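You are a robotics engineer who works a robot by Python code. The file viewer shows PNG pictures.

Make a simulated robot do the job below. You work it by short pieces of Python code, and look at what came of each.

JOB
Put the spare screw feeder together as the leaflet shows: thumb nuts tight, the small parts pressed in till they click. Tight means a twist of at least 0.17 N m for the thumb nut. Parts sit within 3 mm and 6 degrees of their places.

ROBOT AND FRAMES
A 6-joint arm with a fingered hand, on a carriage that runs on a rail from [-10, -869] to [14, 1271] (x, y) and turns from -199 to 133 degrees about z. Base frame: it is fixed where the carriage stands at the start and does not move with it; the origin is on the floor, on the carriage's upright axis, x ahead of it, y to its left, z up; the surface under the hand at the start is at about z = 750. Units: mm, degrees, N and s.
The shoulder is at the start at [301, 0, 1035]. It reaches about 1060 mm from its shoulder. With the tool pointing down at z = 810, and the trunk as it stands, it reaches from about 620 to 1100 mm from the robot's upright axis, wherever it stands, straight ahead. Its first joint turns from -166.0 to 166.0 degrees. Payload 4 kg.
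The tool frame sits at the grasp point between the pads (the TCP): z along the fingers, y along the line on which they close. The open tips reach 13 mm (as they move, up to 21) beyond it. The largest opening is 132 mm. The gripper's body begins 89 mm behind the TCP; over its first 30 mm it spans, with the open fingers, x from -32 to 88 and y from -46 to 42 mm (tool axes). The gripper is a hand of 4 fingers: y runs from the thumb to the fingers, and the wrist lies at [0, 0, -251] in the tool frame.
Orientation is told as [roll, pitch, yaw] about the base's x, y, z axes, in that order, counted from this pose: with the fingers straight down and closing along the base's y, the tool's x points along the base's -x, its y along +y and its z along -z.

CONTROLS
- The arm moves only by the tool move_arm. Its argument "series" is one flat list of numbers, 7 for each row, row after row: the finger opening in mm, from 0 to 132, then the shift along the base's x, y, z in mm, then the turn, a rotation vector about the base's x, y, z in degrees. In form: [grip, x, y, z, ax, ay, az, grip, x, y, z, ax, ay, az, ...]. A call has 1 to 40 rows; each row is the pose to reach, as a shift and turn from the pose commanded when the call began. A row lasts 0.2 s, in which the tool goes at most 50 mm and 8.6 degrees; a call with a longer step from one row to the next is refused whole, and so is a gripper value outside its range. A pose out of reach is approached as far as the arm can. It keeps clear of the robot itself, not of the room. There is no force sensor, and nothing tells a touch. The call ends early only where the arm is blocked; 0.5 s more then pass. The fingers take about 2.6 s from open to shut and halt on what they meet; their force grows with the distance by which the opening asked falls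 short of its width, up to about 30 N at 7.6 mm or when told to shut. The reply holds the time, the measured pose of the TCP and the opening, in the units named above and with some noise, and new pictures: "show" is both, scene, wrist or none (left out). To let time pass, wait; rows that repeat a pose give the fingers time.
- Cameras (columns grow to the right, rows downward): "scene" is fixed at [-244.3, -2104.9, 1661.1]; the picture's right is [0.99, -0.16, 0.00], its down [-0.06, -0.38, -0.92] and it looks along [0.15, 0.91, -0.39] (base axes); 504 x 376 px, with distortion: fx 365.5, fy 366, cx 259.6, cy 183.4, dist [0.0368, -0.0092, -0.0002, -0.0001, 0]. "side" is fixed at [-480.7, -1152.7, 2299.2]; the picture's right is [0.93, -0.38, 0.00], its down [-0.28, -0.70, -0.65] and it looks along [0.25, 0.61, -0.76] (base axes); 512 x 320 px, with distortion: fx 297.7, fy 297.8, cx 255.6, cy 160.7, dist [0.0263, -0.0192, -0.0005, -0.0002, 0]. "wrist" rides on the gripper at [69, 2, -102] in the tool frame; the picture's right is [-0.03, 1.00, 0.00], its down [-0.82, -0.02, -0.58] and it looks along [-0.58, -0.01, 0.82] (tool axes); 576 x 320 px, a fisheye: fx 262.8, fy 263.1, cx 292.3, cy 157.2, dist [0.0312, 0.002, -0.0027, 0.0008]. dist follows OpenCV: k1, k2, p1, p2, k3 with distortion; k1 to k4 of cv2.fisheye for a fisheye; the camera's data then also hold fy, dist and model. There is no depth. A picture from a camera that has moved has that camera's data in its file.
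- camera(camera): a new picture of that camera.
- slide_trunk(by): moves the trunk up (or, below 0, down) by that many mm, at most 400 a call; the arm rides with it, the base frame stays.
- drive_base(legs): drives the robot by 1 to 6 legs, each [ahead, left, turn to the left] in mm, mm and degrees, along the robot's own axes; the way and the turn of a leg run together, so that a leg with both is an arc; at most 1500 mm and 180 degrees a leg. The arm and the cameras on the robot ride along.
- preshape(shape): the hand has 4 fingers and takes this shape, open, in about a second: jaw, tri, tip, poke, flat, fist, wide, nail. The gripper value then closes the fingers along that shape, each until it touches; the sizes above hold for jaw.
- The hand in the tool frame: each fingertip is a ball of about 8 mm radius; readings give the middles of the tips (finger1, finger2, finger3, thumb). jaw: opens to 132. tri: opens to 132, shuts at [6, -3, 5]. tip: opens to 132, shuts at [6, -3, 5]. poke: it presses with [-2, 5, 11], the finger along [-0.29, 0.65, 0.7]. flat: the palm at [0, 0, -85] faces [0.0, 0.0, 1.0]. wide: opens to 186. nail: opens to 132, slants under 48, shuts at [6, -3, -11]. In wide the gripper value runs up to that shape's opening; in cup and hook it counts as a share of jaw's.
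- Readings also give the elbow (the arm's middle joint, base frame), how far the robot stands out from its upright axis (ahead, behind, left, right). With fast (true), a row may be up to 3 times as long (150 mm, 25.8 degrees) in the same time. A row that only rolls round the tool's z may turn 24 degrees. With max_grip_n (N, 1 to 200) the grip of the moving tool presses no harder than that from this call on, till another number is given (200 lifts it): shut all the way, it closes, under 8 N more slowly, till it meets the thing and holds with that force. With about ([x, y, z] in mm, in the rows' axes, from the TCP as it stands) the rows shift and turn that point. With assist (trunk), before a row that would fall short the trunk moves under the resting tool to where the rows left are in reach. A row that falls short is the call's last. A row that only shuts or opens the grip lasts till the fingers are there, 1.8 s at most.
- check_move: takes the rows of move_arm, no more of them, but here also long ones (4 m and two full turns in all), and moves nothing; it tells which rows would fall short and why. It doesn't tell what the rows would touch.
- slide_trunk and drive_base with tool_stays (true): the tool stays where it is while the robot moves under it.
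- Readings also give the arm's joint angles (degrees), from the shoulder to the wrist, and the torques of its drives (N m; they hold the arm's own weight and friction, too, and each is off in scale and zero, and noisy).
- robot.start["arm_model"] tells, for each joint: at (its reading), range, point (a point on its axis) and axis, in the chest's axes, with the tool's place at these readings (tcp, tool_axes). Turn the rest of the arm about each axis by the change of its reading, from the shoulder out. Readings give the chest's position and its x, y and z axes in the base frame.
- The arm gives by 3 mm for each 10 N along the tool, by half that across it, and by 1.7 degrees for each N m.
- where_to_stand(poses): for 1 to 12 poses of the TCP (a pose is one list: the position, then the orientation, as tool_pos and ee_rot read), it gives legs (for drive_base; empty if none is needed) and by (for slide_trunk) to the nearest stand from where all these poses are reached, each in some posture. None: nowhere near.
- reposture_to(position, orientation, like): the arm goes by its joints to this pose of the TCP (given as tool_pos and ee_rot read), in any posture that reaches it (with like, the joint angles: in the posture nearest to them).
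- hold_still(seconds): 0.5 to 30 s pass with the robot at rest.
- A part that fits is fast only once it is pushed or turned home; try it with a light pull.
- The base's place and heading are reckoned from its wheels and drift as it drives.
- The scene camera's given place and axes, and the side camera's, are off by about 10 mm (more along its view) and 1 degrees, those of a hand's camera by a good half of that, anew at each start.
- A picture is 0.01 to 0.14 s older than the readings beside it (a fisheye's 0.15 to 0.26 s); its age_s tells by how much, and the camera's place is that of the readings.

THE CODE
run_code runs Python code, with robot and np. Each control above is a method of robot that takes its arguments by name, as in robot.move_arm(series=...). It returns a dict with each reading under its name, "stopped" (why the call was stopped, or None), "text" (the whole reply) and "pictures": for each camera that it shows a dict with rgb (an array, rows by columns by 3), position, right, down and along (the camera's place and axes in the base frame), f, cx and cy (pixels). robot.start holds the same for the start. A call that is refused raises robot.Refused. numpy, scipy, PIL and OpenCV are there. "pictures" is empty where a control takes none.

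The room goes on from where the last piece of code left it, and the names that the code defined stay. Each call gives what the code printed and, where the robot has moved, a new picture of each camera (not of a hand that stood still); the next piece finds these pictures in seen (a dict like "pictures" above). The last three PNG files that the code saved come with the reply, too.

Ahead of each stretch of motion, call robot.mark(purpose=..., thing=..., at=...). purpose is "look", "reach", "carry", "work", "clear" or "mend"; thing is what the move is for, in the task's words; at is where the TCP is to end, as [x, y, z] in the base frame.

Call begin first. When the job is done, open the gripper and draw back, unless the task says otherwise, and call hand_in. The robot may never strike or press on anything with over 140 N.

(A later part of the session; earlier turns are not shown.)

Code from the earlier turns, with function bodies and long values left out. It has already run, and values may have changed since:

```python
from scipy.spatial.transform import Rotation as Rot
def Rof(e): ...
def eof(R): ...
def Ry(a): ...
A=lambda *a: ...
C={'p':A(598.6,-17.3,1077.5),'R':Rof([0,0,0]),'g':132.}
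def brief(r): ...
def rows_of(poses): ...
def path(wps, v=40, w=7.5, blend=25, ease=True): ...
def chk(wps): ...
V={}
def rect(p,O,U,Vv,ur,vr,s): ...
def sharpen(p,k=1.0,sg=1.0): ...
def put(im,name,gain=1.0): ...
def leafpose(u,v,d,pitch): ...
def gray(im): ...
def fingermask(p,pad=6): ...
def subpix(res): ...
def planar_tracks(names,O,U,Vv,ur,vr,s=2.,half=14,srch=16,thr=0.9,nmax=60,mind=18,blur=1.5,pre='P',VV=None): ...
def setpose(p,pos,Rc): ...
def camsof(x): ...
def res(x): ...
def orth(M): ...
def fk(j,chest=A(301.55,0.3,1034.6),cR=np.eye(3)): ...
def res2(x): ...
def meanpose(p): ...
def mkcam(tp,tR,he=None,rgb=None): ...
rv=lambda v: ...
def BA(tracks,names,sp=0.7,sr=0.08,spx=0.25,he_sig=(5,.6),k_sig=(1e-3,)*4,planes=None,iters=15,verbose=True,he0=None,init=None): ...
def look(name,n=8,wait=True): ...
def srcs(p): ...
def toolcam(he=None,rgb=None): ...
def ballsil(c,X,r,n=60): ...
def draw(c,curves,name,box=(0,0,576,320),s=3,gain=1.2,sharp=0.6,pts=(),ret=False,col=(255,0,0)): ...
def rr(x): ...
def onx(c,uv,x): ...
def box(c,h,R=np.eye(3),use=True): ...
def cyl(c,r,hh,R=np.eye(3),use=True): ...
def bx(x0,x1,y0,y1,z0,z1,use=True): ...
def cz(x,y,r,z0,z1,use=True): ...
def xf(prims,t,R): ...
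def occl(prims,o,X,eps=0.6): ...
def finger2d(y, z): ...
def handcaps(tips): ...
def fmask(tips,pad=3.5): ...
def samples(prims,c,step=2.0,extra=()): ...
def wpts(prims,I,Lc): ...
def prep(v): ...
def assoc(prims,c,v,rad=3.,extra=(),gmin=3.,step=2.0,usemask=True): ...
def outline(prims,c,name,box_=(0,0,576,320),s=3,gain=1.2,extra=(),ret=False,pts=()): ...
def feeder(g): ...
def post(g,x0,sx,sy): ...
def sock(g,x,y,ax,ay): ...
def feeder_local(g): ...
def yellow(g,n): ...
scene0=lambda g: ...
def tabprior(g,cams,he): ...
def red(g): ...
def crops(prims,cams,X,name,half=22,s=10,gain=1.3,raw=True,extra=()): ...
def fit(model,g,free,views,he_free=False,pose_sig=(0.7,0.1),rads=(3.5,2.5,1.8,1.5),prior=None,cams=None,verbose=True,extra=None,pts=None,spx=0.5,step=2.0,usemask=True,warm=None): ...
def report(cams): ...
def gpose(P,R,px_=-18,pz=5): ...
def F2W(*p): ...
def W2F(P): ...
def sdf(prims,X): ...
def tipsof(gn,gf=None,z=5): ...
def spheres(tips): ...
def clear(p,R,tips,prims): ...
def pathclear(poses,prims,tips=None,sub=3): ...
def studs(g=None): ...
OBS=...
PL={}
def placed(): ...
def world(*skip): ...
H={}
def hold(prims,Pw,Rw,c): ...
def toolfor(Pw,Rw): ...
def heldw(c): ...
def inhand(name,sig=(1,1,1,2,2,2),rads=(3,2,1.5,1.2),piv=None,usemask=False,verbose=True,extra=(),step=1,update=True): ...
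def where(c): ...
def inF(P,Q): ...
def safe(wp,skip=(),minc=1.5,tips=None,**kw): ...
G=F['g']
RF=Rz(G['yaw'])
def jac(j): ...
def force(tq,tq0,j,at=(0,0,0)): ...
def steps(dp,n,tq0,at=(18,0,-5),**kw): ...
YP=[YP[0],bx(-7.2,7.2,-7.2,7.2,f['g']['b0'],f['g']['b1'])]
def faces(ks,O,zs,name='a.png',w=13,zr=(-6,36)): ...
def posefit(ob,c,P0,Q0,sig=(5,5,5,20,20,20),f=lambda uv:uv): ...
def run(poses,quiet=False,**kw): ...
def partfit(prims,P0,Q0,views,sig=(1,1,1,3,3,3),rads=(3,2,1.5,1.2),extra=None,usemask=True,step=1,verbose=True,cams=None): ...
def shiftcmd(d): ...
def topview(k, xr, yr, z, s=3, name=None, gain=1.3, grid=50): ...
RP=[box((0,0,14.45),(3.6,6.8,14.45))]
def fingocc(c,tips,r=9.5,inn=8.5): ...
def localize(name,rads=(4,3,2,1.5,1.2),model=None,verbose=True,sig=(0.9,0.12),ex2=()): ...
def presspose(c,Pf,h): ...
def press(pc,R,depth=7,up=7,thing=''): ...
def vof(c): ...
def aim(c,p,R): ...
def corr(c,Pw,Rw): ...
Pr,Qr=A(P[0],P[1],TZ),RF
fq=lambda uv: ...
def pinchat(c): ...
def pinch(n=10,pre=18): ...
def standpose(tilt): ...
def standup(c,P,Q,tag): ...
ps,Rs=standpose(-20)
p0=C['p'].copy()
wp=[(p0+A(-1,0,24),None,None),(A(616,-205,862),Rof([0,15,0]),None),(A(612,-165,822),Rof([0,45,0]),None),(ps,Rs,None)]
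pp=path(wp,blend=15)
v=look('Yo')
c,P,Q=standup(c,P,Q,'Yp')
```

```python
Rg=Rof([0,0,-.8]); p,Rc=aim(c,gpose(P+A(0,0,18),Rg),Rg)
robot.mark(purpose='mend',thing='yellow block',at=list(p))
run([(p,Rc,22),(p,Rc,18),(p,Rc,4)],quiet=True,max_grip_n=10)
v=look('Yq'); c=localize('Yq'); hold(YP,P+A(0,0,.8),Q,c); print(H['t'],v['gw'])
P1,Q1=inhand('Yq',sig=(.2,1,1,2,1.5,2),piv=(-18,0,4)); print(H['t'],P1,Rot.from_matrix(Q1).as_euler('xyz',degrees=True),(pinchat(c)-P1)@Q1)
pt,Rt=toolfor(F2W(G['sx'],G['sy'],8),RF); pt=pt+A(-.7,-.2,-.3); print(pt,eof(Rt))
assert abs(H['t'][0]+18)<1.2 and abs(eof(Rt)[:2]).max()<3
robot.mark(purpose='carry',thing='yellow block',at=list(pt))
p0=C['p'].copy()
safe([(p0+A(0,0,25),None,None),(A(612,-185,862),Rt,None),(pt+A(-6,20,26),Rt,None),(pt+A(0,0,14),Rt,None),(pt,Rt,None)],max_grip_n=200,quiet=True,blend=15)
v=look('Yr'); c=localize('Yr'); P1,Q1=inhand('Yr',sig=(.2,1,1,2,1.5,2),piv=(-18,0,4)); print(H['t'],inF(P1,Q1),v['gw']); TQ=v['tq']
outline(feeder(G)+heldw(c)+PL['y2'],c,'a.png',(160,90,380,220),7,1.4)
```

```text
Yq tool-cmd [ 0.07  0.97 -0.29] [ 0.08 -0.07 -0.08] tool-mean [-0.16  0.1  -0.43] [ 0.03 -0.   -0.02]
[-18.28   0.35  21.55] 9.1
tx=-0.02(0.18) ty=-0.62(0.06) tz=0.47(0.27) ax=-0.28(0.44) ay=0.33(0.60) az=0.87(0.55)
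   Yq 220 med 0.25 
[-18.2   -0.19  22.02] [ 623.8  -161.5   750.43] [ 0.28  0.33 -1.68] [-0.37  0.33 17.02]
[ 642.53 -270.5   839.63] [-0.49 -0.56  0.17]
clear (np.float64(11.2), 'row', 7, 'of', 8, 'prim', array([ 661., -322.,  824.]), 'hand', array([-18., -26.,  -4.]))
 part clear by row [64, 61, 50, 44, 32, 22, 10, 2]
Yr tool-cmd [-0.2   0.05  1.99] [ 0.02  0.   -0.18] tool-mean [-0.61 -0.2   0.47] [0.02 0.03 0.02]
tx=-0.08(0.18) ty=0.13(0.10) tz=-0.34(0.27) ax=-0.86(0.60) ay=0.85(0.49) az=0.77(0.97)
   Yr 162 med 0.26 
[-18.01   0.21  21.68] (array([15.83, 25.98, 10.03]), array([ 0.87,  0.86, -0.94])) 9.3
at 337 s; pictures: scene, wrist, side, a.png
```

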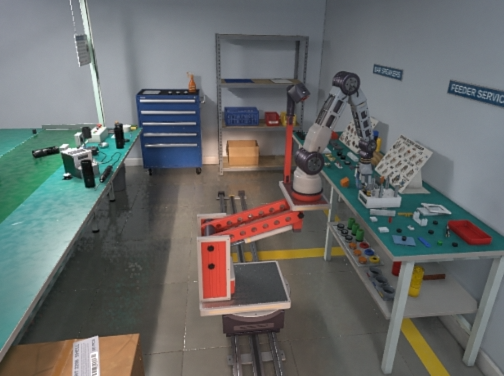

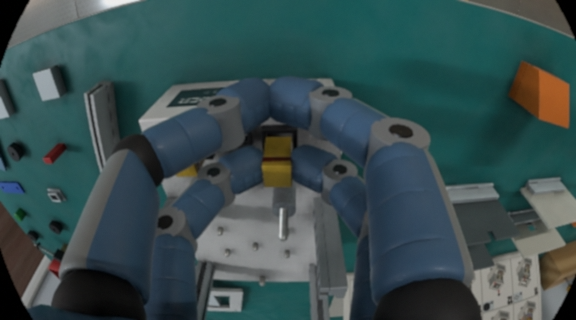

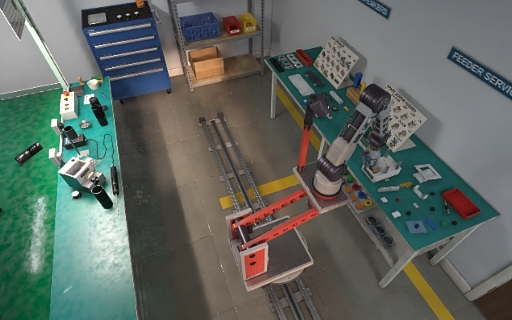

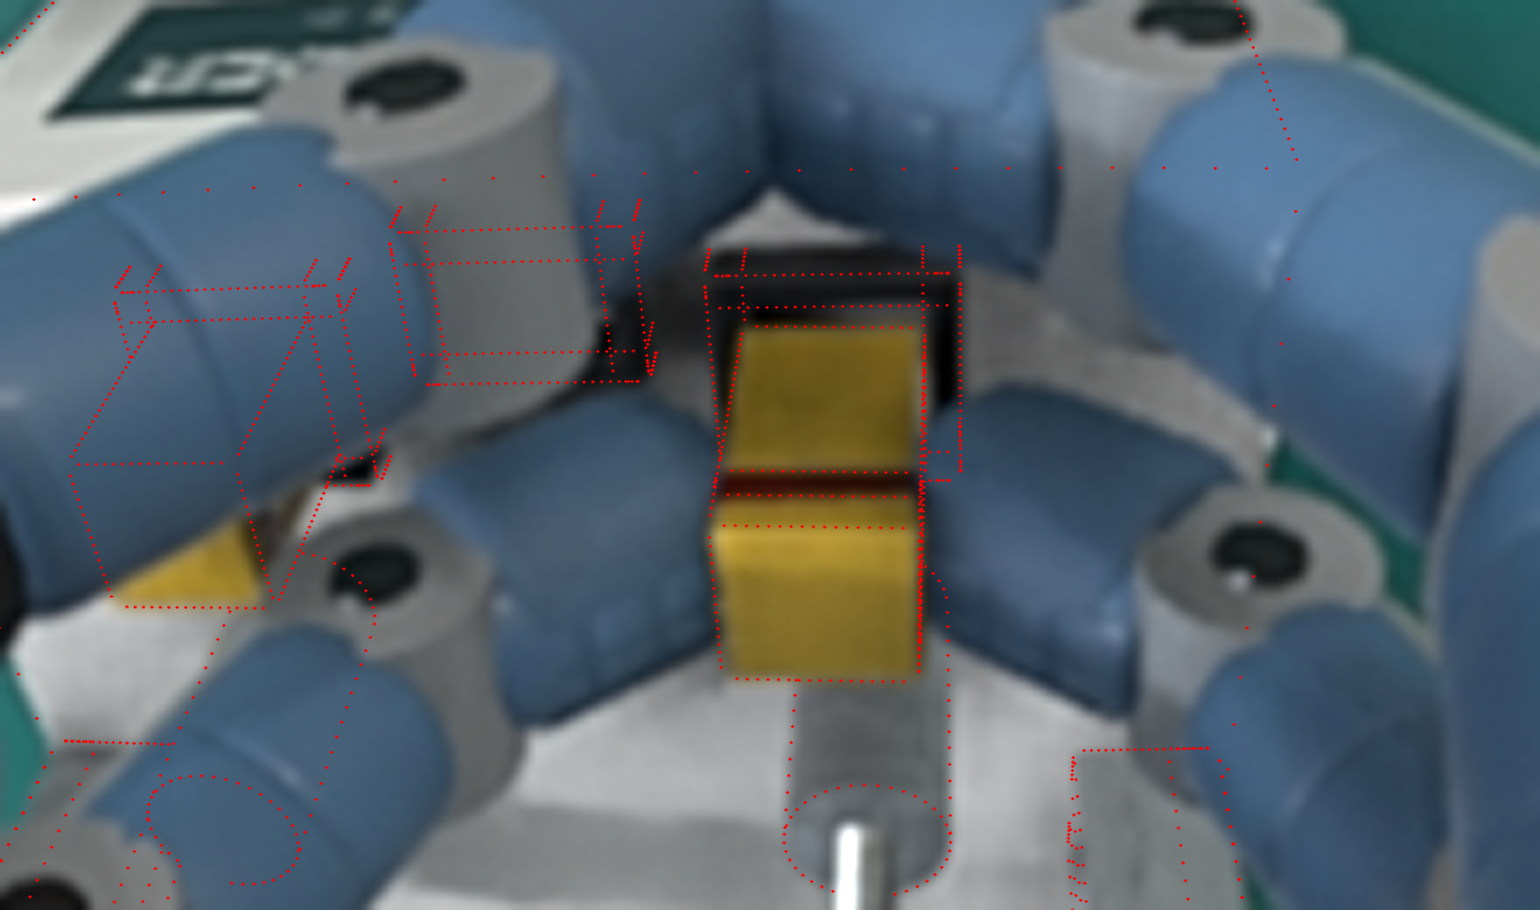

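```python
p,Rc=corr(c,F2W(G['sx'],G['sy'],6.5),RF); p=p+A(-.3,0,1.2)
run([(p,Rc,4)],quiet=True)
v=look('Ys'); c=localize('Ys'); P1,Q1=inhand('Ys',sig=(.2,.5,.5,1,1,1),piv=(-18,0,4)); f=inF(P1,Q1); print(H['t'],f,force(v['tq'],TQ,v['j'],(18,0,-20)))
e=A(G['sx'],G['sy'])-f[0][:2]
if abs(e).max()<1:
    d=A(*(e*.6),0); run([(C['p']+d+A(0,0,-.5),C['R'],4),(C['p']+d+A(0,0,3.5-f[0][2]),C['R'],4)],quiet=True)
    v=look('Yt'); c=localize('Yt'); P1,Q1=inhand('Yt',sig=(.2,.5,.5,1,1,1),piv=(-18,0,4),extra=feeder(G),update=False); print(inF(P1,Q1),v['gw'],force(v['tq'],TQ,v['j'],(18,0,-20)))
```

```text
Ys tool-cmd [0.56 0.03 1.55] [ 0.22 -0.05 -0.18] tool-mean [-0.52 -0.19  0.36] [0.01 0.04 0.04]
tx=-0.05(0.17) ty=-0.08(0.06) tz=0.05(0.25) ax=-0.05(0.41) ay=0.01(0.49) az=0.74(0.52)
   Ys 215 med 0.3 
[-18.06   0.15  21.73] (array([17.45, 25.79,  7.23]), array([ 0.27, -0.05, -0.74])) [-0.21  0.23  0.28]
Yt tool-cmd [0.98 0.83 1.05] [ 0.16 -0.06 -0.27] tool-mean [-0.16 -0.78  0.23] [0.01 0.04 0.08]
tx=-0.03(0.17) ty=-0.00(0.09) tz=0.03(0.26) ax=0.57(0.57) ay=0.61(0.76) az=-0.35(0.72)
   Yt 149 med 0.28 
(array([17.39, 26.37,  2.98]), array([-0.39,  0.53, -0.51])) 9.3 [-0.53 -0.84  0.78]
at 339 s; pictures: scene, wrist, side
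```

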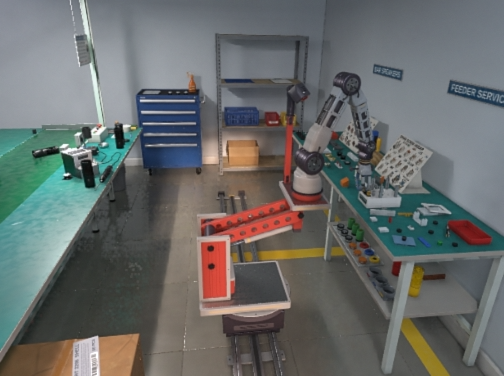

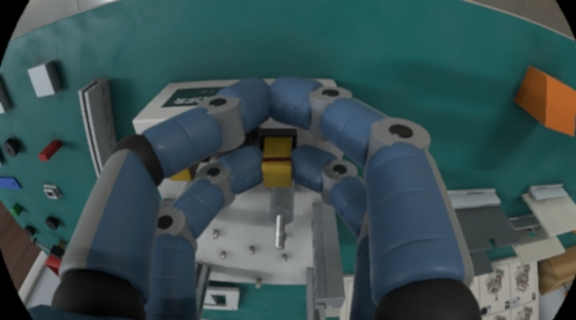

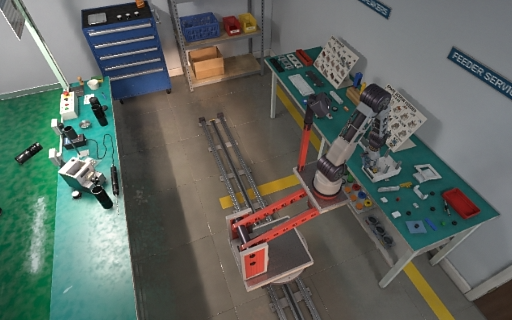

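```python
p0=C['p']+A(-.3,-.4,0); Rc=C['R']
robot.mark(purpose='work',thing='yellow block',at=list(p0-A(0,0,13)))
r=run([(p0-A(0,0,z),Rc,4) for z in(3,6.5,10,13)],quiet=True); print(A(r['tool_pos'])-C['p'],force(r['joint torques'],TQ,r['joint angles'],(18,0,-20)))
r=run([(p0-A(0,0,6.5),Rc,4)],quiet=True)
v=look('Yu'); c=localize('Yu'); print(force(v['tq'],TQ,v['j'],(18,0,-20)))
faces(['Z5','Z9','Z16','Yu'],F2W(9.75,25.8,0),(5.4,18.87,21.65))
```

```text
[0.81 1.67 7.1 ] [-0.41  0.87 18.11]
Yu tool-cmd [1.03 0.58 3.05] [ 0.22 -0.38 -0.23] tool-mean [-0.05 -0.07  0.55] [-0.01  0.03  0.04]
[ 1.64 -1.35  5.91]
at 344 s; pictures: scene, wrist, side, a.png
```

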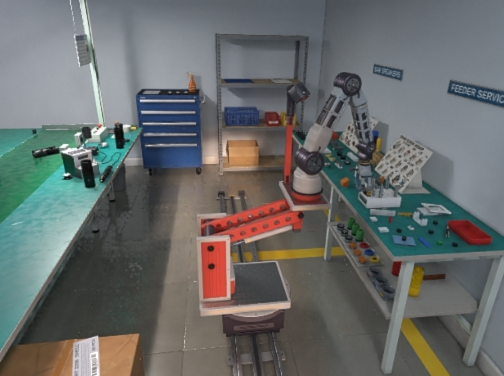

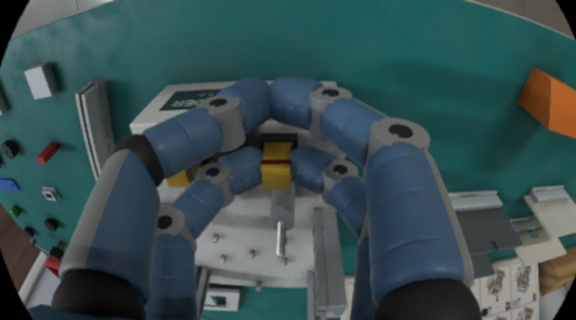

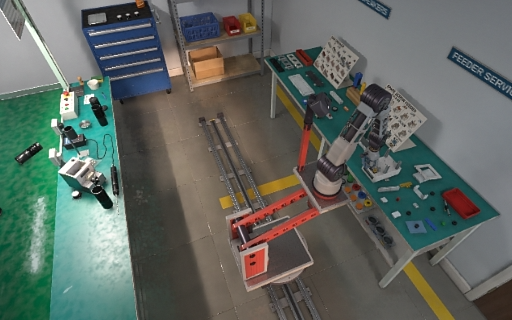

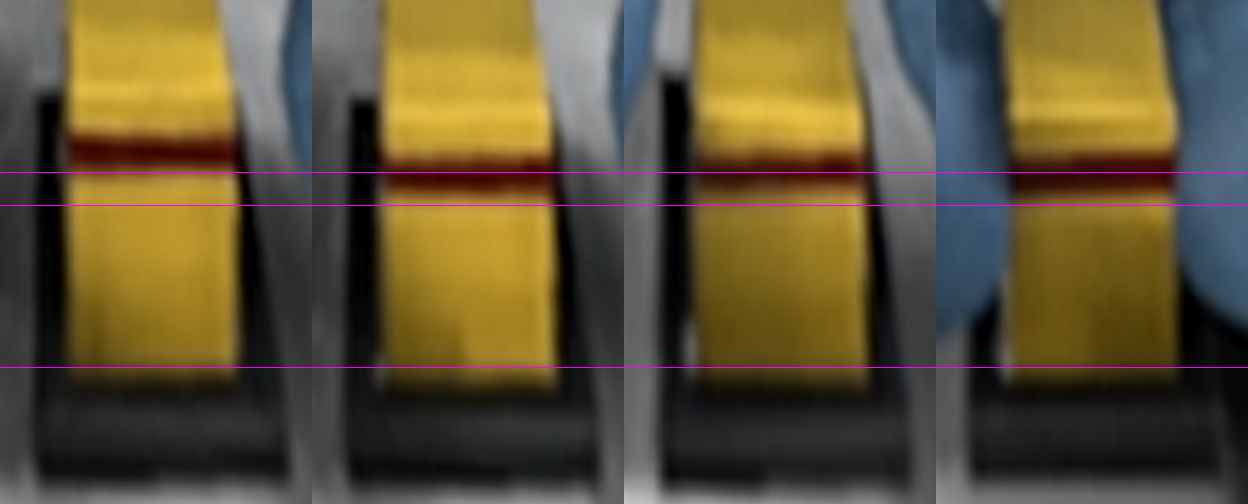

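```python
robot.mark(purpose='clear',thing='yellow block',at=list(C['p']+A(0,0,28)))
pc=C['p'].copy(); H.clear(); PL['y1']=xf(YP[:1],F2W(G['sx'],G['sy'],1.2),RF); PL['y2']=xf(YP[:1],F2W(G['sx'],-G['sy'],1.2),RF)
for lean in(-8,-10,-12):
  for hp in(0,-6):
    for xo in(0,-1):
        Q_=RF@Ry(lean); pin=F2W(G['rx'],0,4.4)+Q_@A(xo,0,26.3); R_=Rof([0,hp,G['yaw']])
        print(lean,hp,xo,[round(clear(gpose(pin,R_),R_,tipsof(g),PL['y1']+PL['y2'])[0],1) for g in(12,15.5)])
for k in ['Rb','Rc','Rd','Re','Rf','Rg','Rh','Ri']: print(k,V[k]['cp'],eof(V[k]['cR']),V[k]['tips'],V[k]['gw'])
print(Pr,Qr)
```

```text
-8 0 0 [np.float64(-0.7), np.float64(-1.4)]
-8 0 -1 [np.float64(-0.2), np.float64(-0.8)]
-8 -6 0 [np.float64(-0.6), np.float64(-1.4)]
-8 -6 -1 [np.float64(-0.1), np.float64(-0.8)]
-10 0 0 [np.float64(-0.3), np.float64(-0.9)]
-10 0 -1 [np.float64(0.2), np.float64(-0.2)]
-10 -6 0 [np.float64(-0.2), np.float64(-0.9)]
-10 -6 -1 [np.float64(0.4), np.float64(-0.2)]
-12 0 0 [np.float64(0.2), np.float64(-0.3)]
-12 0 -1 [np.float64(0.8), np.float64(0.4)]
-12 -6 0 [np.float64(0.3), np.float64(-0.3)]
-12 -6 -1 [np.float64(0.9), np.float64(0.4)]
Rb [ 688.79 -523.17  784.22] [ 0.04  8.2  -7.84] [[18.3, 20.9, 5.4], [-18.0, 21.2, 4.8], [-18.2, -21.0, 6.5], [18.6, -21.0, 4.9]] 25.4
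Rc [ 688.79 -523.47  782.42] [ 0.04  8.2  -7.84] [[18.4, 5.6, 3.0], [-17.9, 13.6, 4.1], [-17.7, -12.8, 3.9], [18.0, -6.3, 3.9]] 8.2
Rd [ 632.22 -295.77  849.74] [-3.54  1.31  1.28] [[18.4, 5.6, 3.0], [-17.9, 13.6, 4.1], [-17.7, -12.8, 3.9], [18.0, -6.3, 3.9]] 8.2
Re [ 632.81 -297.01  846.48] [-0.53  0.38  1.12] [[18.4, 5.6, 3.0], [-17.9, 13.6, 4.1], [-17.7, -12.8, 3.9], [18.0, -6.3, 3.9]] 8.2
Rf [ 632.06 -297.16  842.38] [-0.53  0.38  1.12] [[18.4, 5.6, 3.0], [-17.9, 13.6, 4.1], [-17.7, -12.8, 3.9], [18.0, -6.3, 3.9]] 8.2
Rg [ 635.56 -297.16  857.38] [-0.53  0.38  1.12] [[18.5, 16.5, 5.2], [-18.3, 15.8, 6.4], [-18.5, -15.7, 4.6], [17.5, -16.6, 5.3]] 16.0
Rh [ 634.58 -296.03  859.13] [-0.03  0.01 -0.57] [[18.5, 5.9, 4.1], [-17.3, 3.0, 4.6], [-17.7, -5.8, 5.4], [17.6, -3.3, 3.7]] 0.1
Ri [ 635.26 -297.16  861.38] [-0.53  0.38  1.12] [[18.3, 22.4, 5.6], [-17.6, 23.3, 4.9], [-18.0, -22.8, 5.4], [18.1, -23.9, 4.9]] 30.6
[ 695.44 -527.8   750.1 ] [[ 1.    0.01  0.  ]
 [-0.01  1.   -0.  ]
 [-0.    0.    1.  ]]
at 344 s; pictures: none, as the robot has not moved
```

```python
run([(pc+A(.3,0,.7),Rc,4),(pc+A(.3,0,.7),Rc,19.5)],quiet=True)
run([(pc+A(.3,0,z),Rc,19.5) for z in(5,13,24)],quiet=True)
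Rg=Rof([0,8,-.8]); pg=gpose(Pr+Qr@A(-.8,0,27.2),Rg)-A(.5,.3,.3)
robot.mark(purpose='reach',thing='red block',at=list(pg))
safe([(C['p']+A(-8,-12,18),None,20),(A(640,-400,870),Rof([0,4,-.8]),26),(pg+A(-3,12,45),Rg,26),(pg+A(0,0,22),Rg,26),(pg+A(0,0,8),Rg,26)],quiet=True,blend=15)
v=look('Rn'); c=localize('Rn'); P,Q=partfit(RP,Pr,Qr,['Rn'],(3,2,.01,.01,.01,6),usemask=False,rads=(5,4,3,2,1.5)); print(P,Rot.from_matrix(Q).as_euler('xyz',degrees=True),(pinchat(c)-P)@Q)
outline(feeder(G)+xf(RP,P,Q)+placed(),c,'a.png',(0,0,576,320),3,1.4)
```

```text
clear (np.float64(7.0), 'row', 0, 'of', 10, 'prim', array([ 662., -271.,  824.]), 'hand', array([-18.,  18.,   5.]))
Rn tool-cmd [ 1.32  0.13 -0.16] [ 0.1  -0.35 -0.38] tool-mean [-0.22 -0.52 -0.86] [-0.04 -0.06 -0.06]
tx=0.32(0.12) ty=-0.16(0.07) tz=0.00(0.01) ax=-0.00(0.01) ay=-0.00(0.01) az=0.65(1.16)
   Rn 144 med 0.19 
[ 695.75 -527.95  750.1 ] [-0.   -0.   -0.18] [-0.25 -0.11 34.84]
at 351 s; pictures: scene, wrist, side, a.png
```

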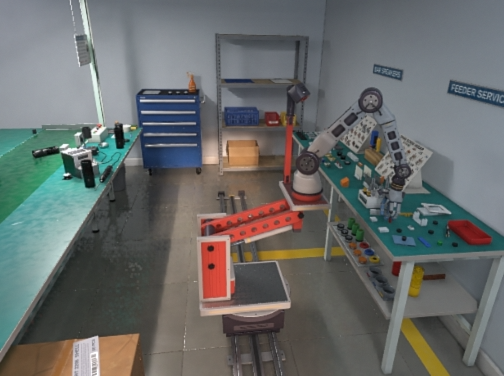

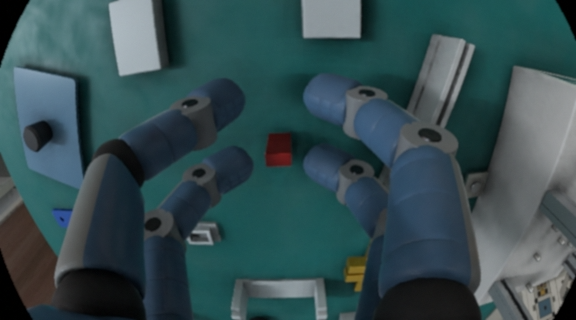

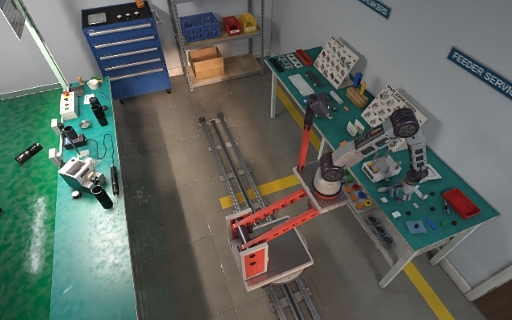

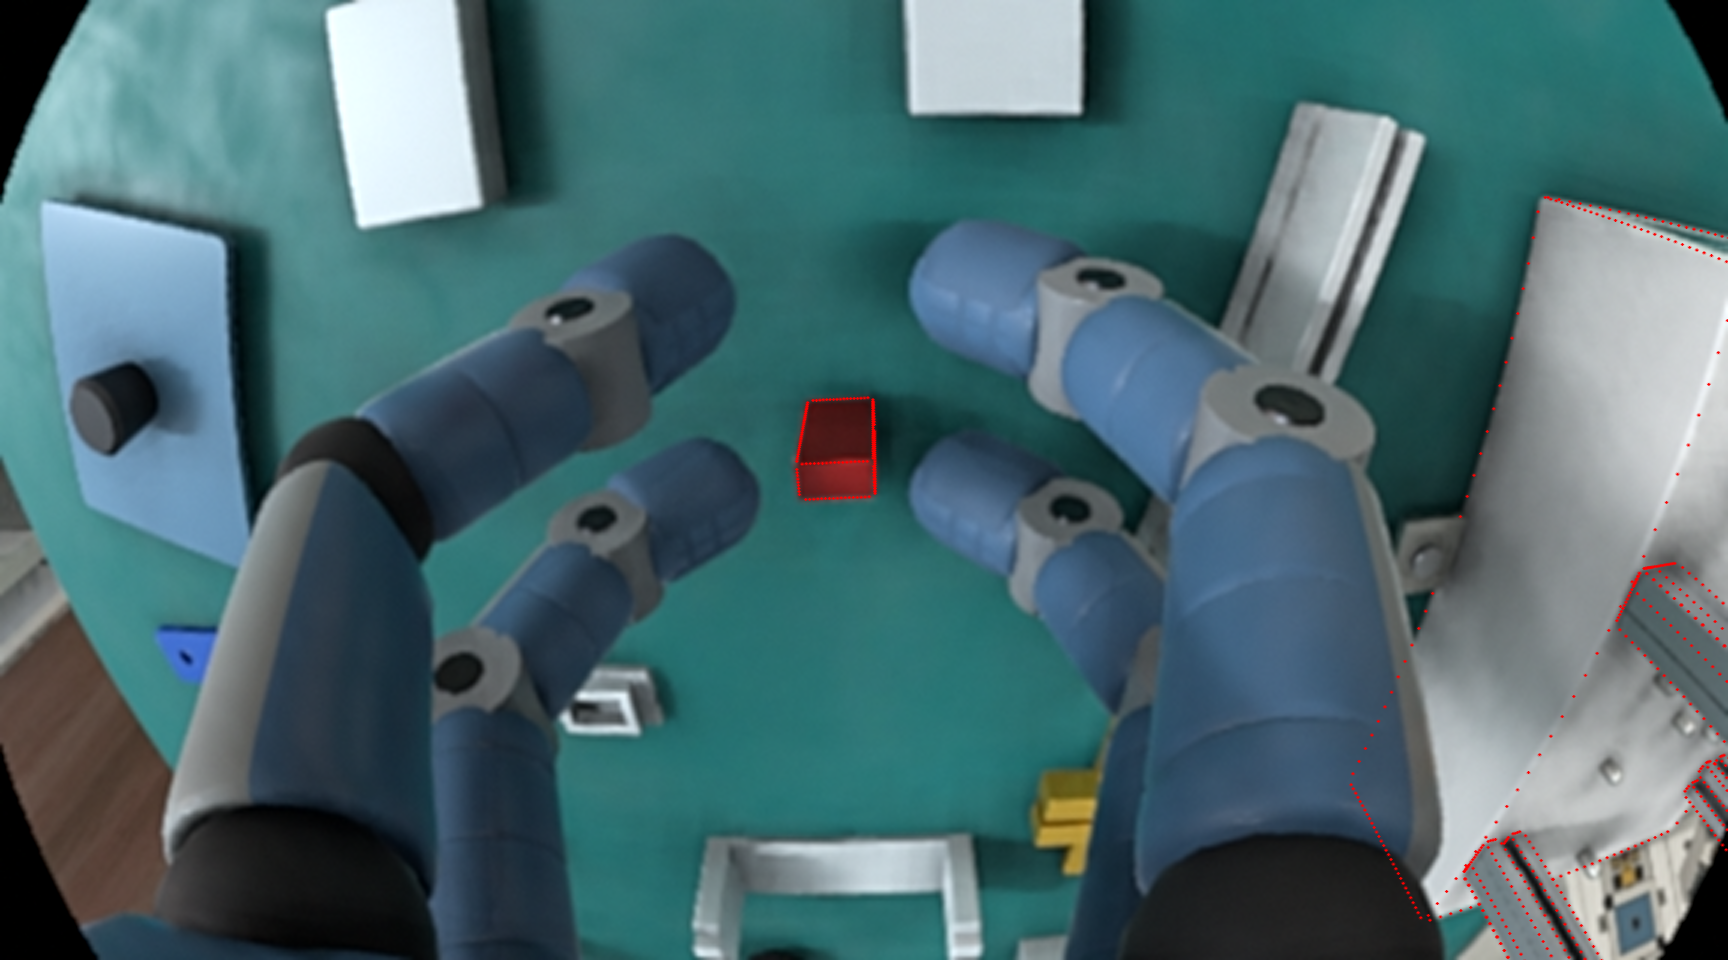

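```python
d=Q@(A(-.7,0,26.3)-(pinchat(c)-P)@Q)+A(.2,0,-.3); p=C['p']+d
run([(C['p']+d*.6,C['R'],23),(p,C['R'],20)],quiet=True)
v=look('Ro'); c=localize('Ro'); P,Q=partfit(RP,P,Q,['Ro'],(1,1,.01,.01,.01,3),usemask=False,extra=fingocc(c,v['tips'])); e=(pinchat(c)-P)@Q; print(e)
if abs(e-A(-.7,0,26.3)).max()<1.05:
    pinch(7,pre=16.5); v=look('Rp'); c=localize('Rp'); hold(RP,P+A(0,0,.7),Q,c)
    P1,Q1=inhand('Rp',sig=(.2,1,1,2,2,2),piv=(-18,0,4),extra=fingocc(c,v['tips'])); print(P1,Rot.from_matrix(Q1).as_euler('xyz',degrees=True),(pinchat(c)-P1)@Q1,v['tips'])
    outline(heldw(c),c,'a.png',(220,110,340,210),8,1.6)
```

```text
Ro tool-cmd [ 1.19  0.22 -0.46] [ 0.13 -0.33 -0.38] tool-mean [ 0.24 -1.02 -0.75] [-0.05 -0.05 -0.06]
tx=-0.08(0.11) ty=0.19(0.08) tz=0.00(0.01) ax=0.00(0.01) ay=-0.00(0.01) az=-1.77(1.16)
   Ro 144 med 0.2 
[-0.55 -0.11 25.69]
Rp tool-cmd [ 1.18  0.17 -0.45] [ 0.13 -0.32 -0.39] tool-mean [ 0.24 -1.07 -0.77] [-0.05 -0.05 -0.06]
tx=0.04(0.19) ty=-0.09(0.51) tz=0.27(0.35) ax=0.18(1.33) ay=-0.50(0.61) az=-0.39(1.68)
   Rp 59 med 0.25 
[ 695.83 -527.91  750.54] [-0.12 -0.51 -1.55] [-0.49 -0.07 25.26] [[18.1, 6.9, 2.3], [-18.0, 11.7, 4.7], [-17.7, -13.4, 4.8], [18.9, -7.3, 3.3]]
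at 355 s; pictures: scene, wrist, side, a.png
```

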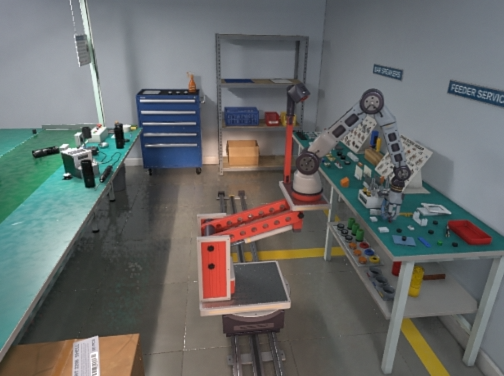

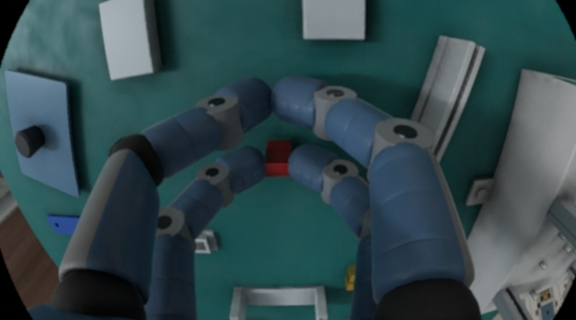

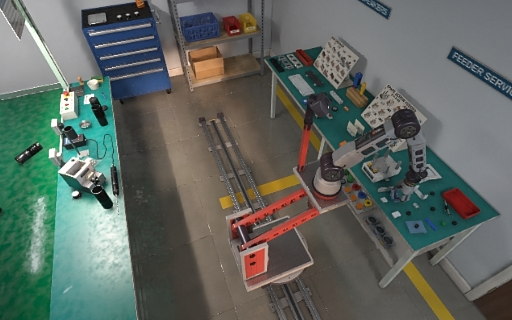

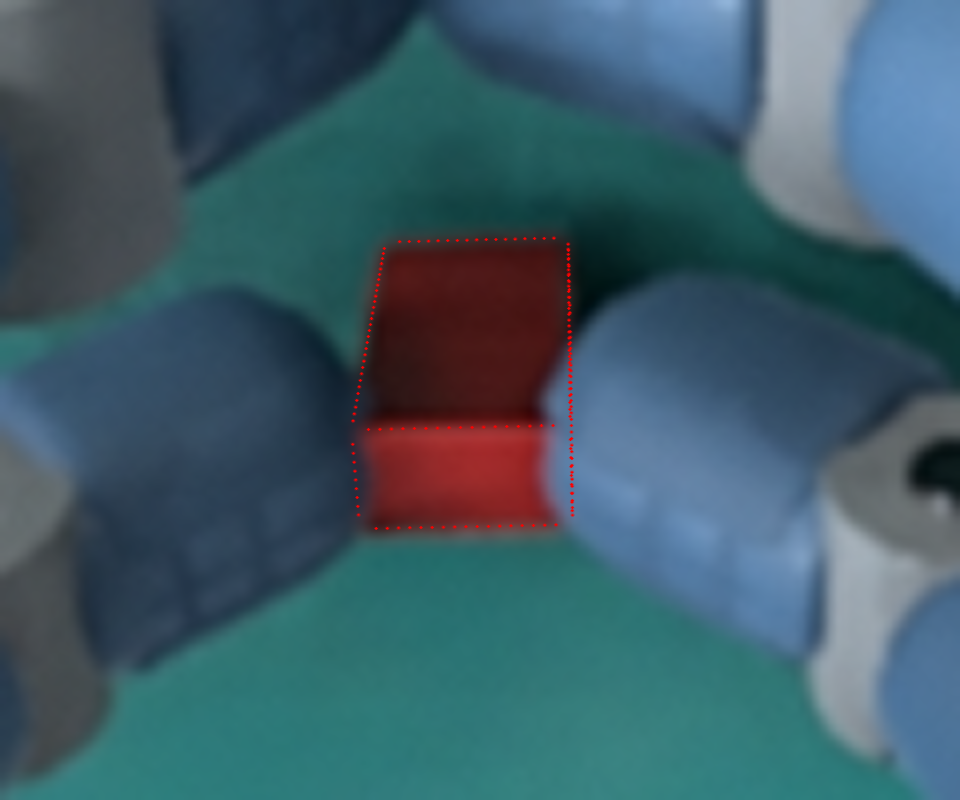

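```python
OBS.pop('red'); QL=RF@Ry(-10.5)
pt,Rt=toolfor(F2W(G['rx'],0,9),QL); pt=pt-A(.3,.4,.3); print(pt,eof(Rt))
robot.mark(purpose='carry',thing='red block',at=list(pt))
p0=C['p'].copy(); tp_=v['tips']
safe([(p0+A(0,0,30),None,None),(A(650,-440,868),Rof([0,2,0]),None),(pt+A(-4,-25,30),Rt,None),(pt+A(0,0,16),Rt,None),(pt,Rt,None)],quiet=True,blend=15,tips=tp_)
v=look('Rq'); c=localize('Rq'); P1,Q1=inhand('Rq',sig=(.2,1,.5,2,1.5,2),piv=(-18,0,4),extra=fingocc(c,v['tips'])); print(H['t'],inF(P1,Q1),v['gw']); TQ=v['tq']
outline(feeder(G)+heldw(c)+placed(),c,'a.png',(190,90,370,220),8,1.4)
```

```text
[ 630.03 -296.59  847.8 ] [ 0.19 -2.32 -0.43]
clear (np.float64(2.5), 'row', 9, 'of', 10, 'prim', array([ 661., -322.,  824.]), 'hand', array([-18., -13.,   5.]))
 part clear by row [54, 56, 43, 47, 60, 38, 18, 9, 11, 3]
Rq tool-cmd [1.44 0.46 0.62] [ 0.21  0.18 -0.21] tool-mean [ 0.06 -0.49 -0.01] [ 0.02  0.02 -0.02]
tx=-0.07(0.18) ty=0.34(0.54) tz=-0.40(0.32) ax=0.05(1.33) ay=0.60(0.67) az=-0.25(1.67)
   Rq 41 med 0.22 
[-21.88   0.29  29.57] (array([10.09,  0.43,  9.59]), array([ 0.14, -9.72,  0.02])) 8.9
at 358 s; pictures: scene, wrist, side, a.png
```

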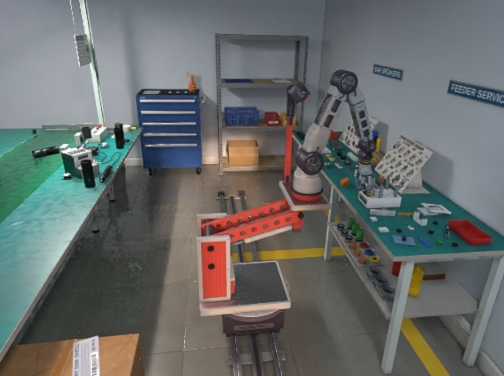

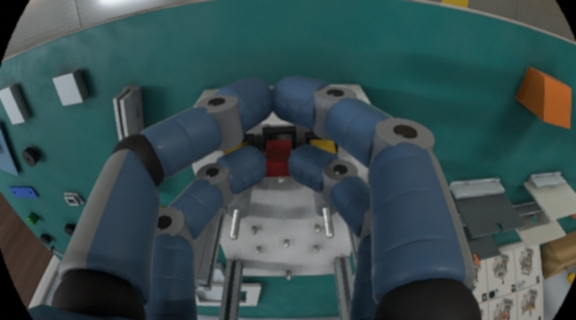

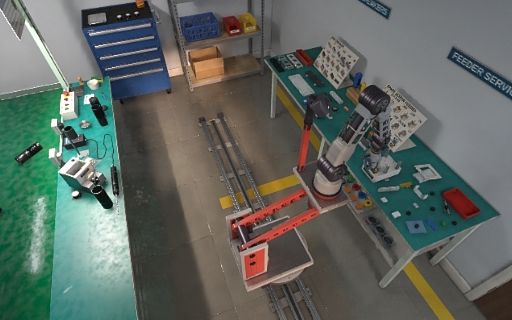

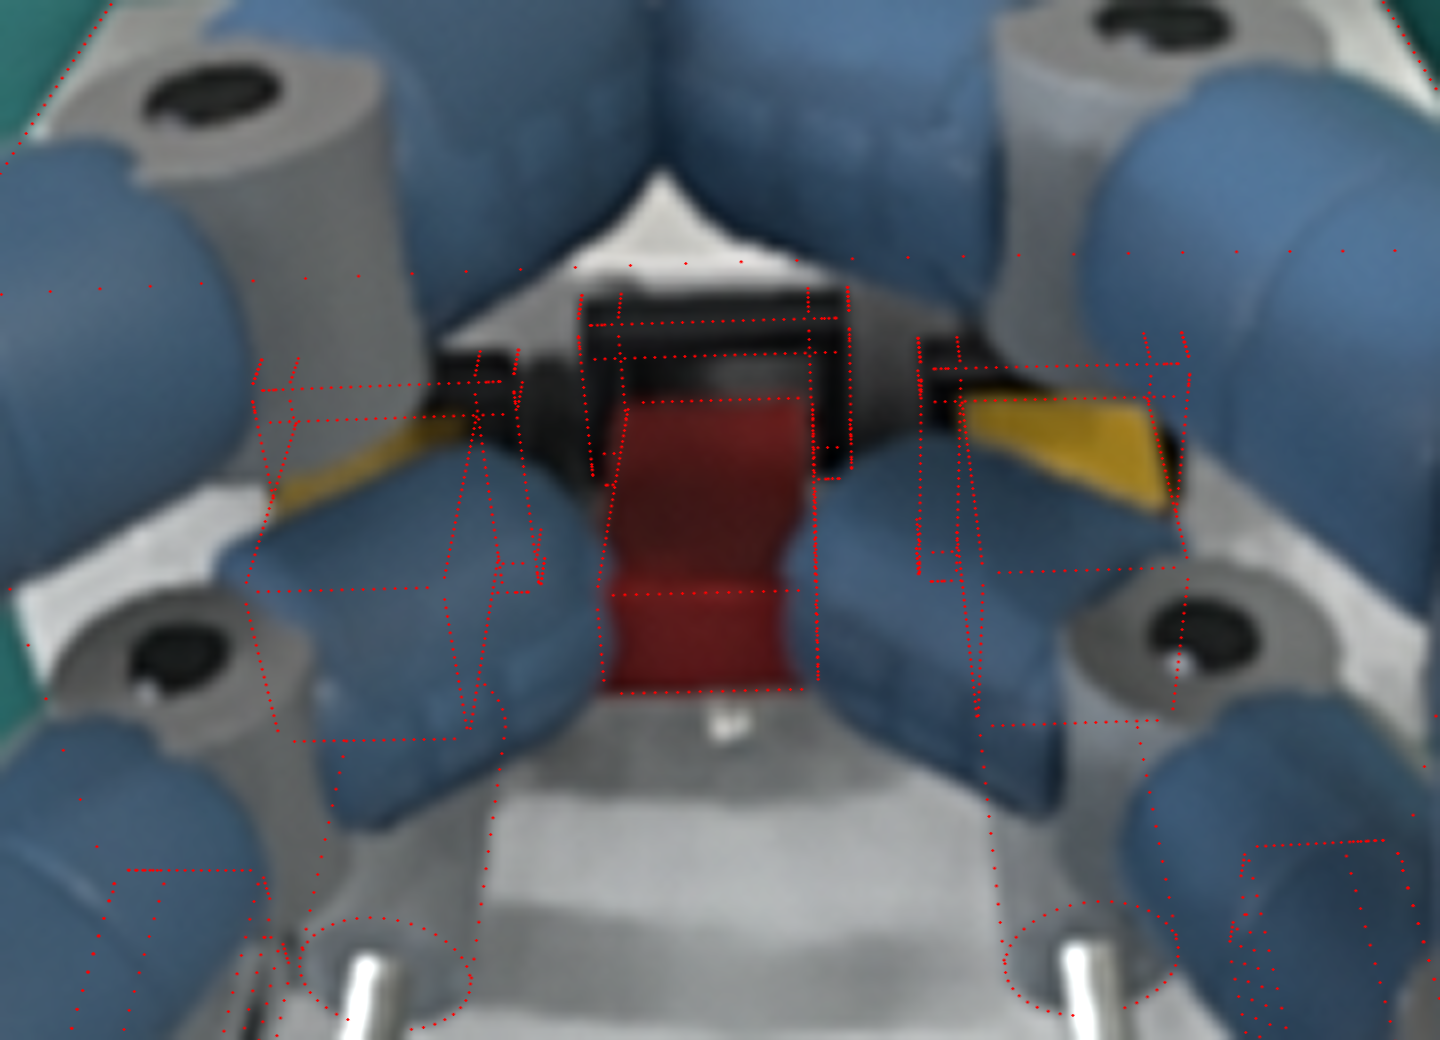

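```python
H['t']=H['t']-A(0,.25,0)
run([(C['p']+A(-.55,-.15,-3),C['R'],4)],quiet=True)
v=look('Rr'); c=localize('Rr'); f=inF(*where(c)); print(f,force(v['tq'],TQ,v['j'],(18,0,-20)))
e=A(G['rx'],0)-f[0][:2]
if abs(e).max()<1.1:
    d=A(*(e*.6),0); run([(C['p']+d+A(0,0,-.4),C['R'],4),(C['p']+d+A(0,0,4.2-f[0][2]),C['R'],4)],quiet=True)
    v=look('Rs'); c=localize('Rs'); print(inF(*where(c)),force(v['tq'],TQ,v['j'],(18,0,-20)))
    P1,Q1=inhand('Rs',sig=(.2,.3,.5,2,3,2),piv=(-18,0,4),extra=fingocc(c,v['tips'])+feeder(G),update=False); print(inF(P1,Q1))
outline(feeder(G)+heldw(c)+placed(),c,'a.png',(190,90,370,220),8,1.6)
```

```text
Rr tool-cmd [0.71 0.77 0.57] [ 0.17  0.2  -0.17] tool-mean [ 0.03  0.07 -0.08] [ 0.02  0.01 -0.01]
(array([8.8 , 0.32, 6.53]), array([ 0.11, -9.7 ,  0.06])) [-0.17 -0.07 -0.01]
Rs tool-cmd [ 0.32 -0.05  0.42] [ 0.2   0.17 -0.15] tool-mean [ 0.12 -0.23  0.17] [-0.   -0.02  0.02]
(array([ 8.72, -0.67,  4.06]), array([ 0.14, -9.73,  0.07])) [-0.25  0.4   0.12]
tx=-0.03(0.18) ty=0.10(0.27) tz=-0.15(0.29) ax=-1.22(0.82) ay=0.37(2.88) az=0.02(1.74)
   Rs 30 med 0.13 
(array([ 8.58, -0.03,  4.2 ]), array([ 1.38, -9.35, -0.1 ]))
at 360 s; pictures: scene, wrist, side, a.png
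```

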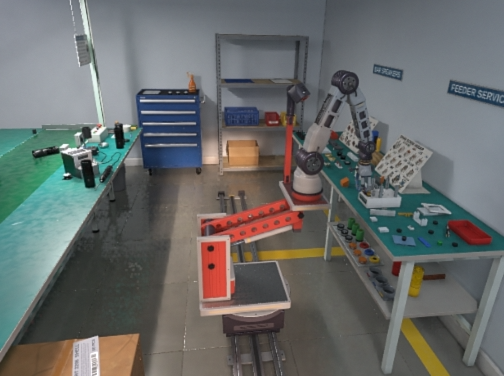

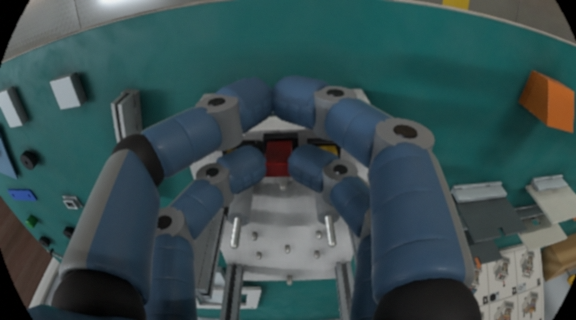

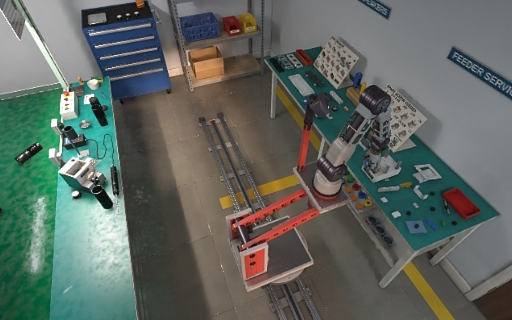

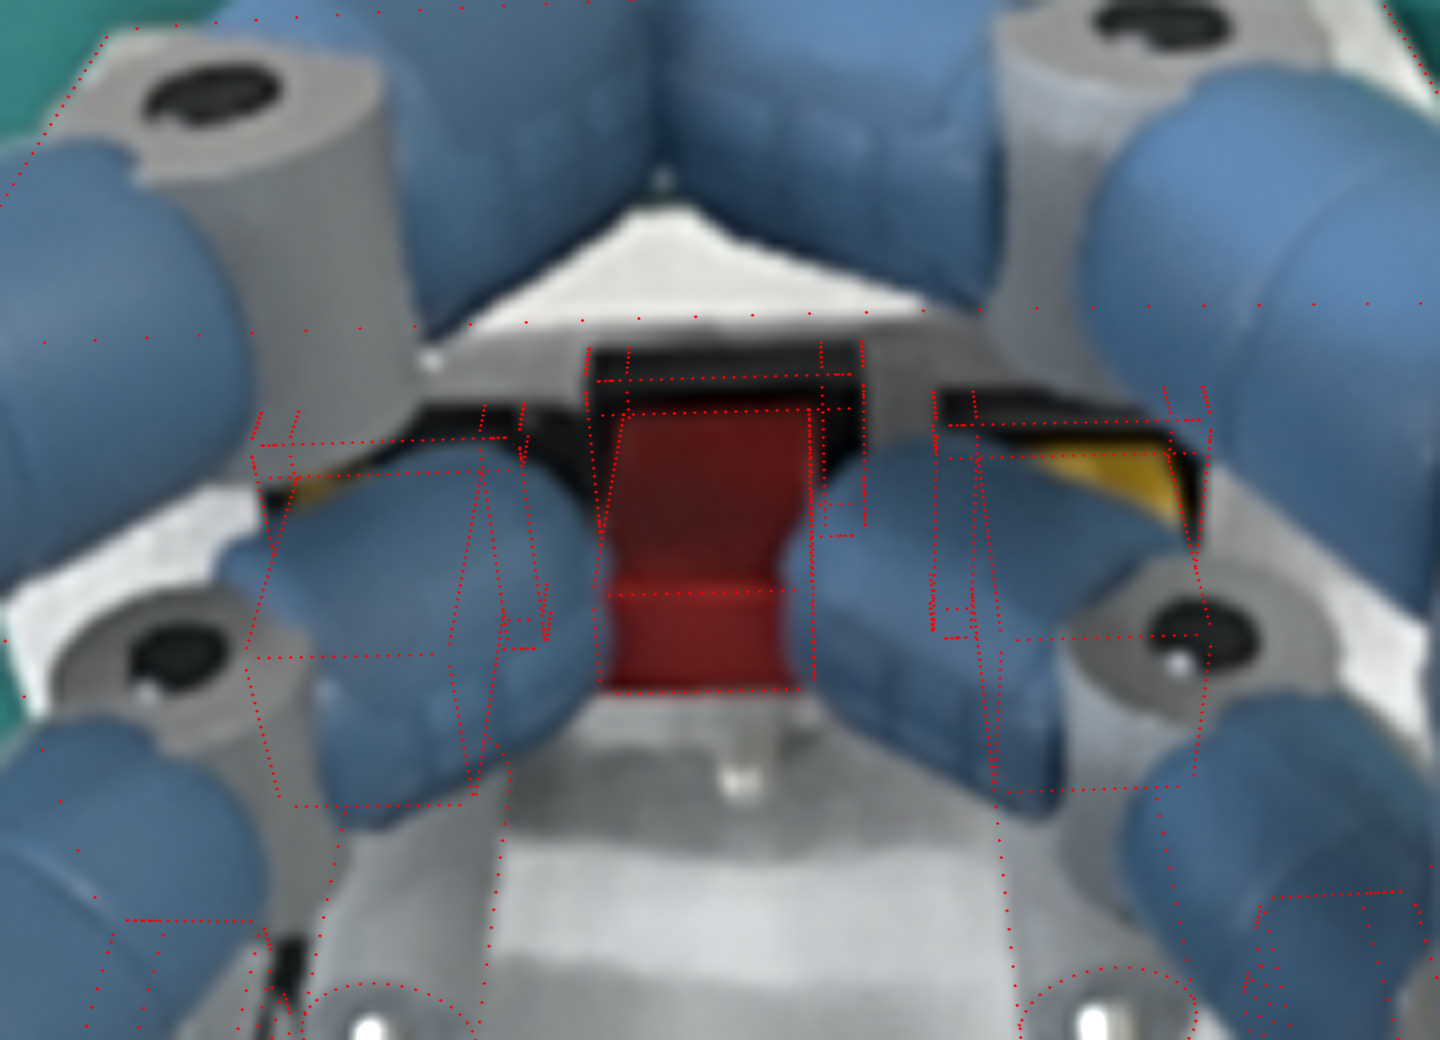

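```python
robot.mark(purpose='clear',thing='red block',at=list(C['p']+A(4,0,16)))
pc=C['p'].copy(); Rc=C['R']
run([(pc,Rc,15.5)],quiet=True); H.clear()
run([(pc+A(0,.3,4),Rc,15.5),(pc+A(1,.3,11),Rof([0,-1,G['yaw']]),15.5),(pc+A(4.5,.3,17),Rof([0,0,G['yaw']]),15.5)],quiet=True)
v=look('Rt'); c=localize('Rt'); TQ0=v['tq']
P,Q=partfit(RP,F2W(G['rx'],0,3.4),RF,['Rt'],(.4,.4,2,1,1,2),usemask=False,extra=fingocc(c,v['tips'])+feeder(G)); print(inF(P,Q))
outline(feeder(G)+xf(RP,P,Q)+placed(),c,'a.png',(190,90,370,220),8,1.6)
```

```text
Rt tool-cmd [ 1.35 -0.19  0.72] [ 0.2   0.11 -0.03] tool-mean [ 0.08 -0.17  0.21] [ 0.02 -0.01 -0.02]
tx=-0.19(0.37) ty=-0.04(0.19) tz=-1.42(0.77) ax=-0.23(0.52) ay=-0.20(0.89) az=0.65(1.19)
   Rt 105 med 0.38 
(array([ 9.08, -0.04,  1.98]), array([-0.23, -0.2 ,  0.65]))
at 363 s; pictures: scene, wrist, side, a.png
```

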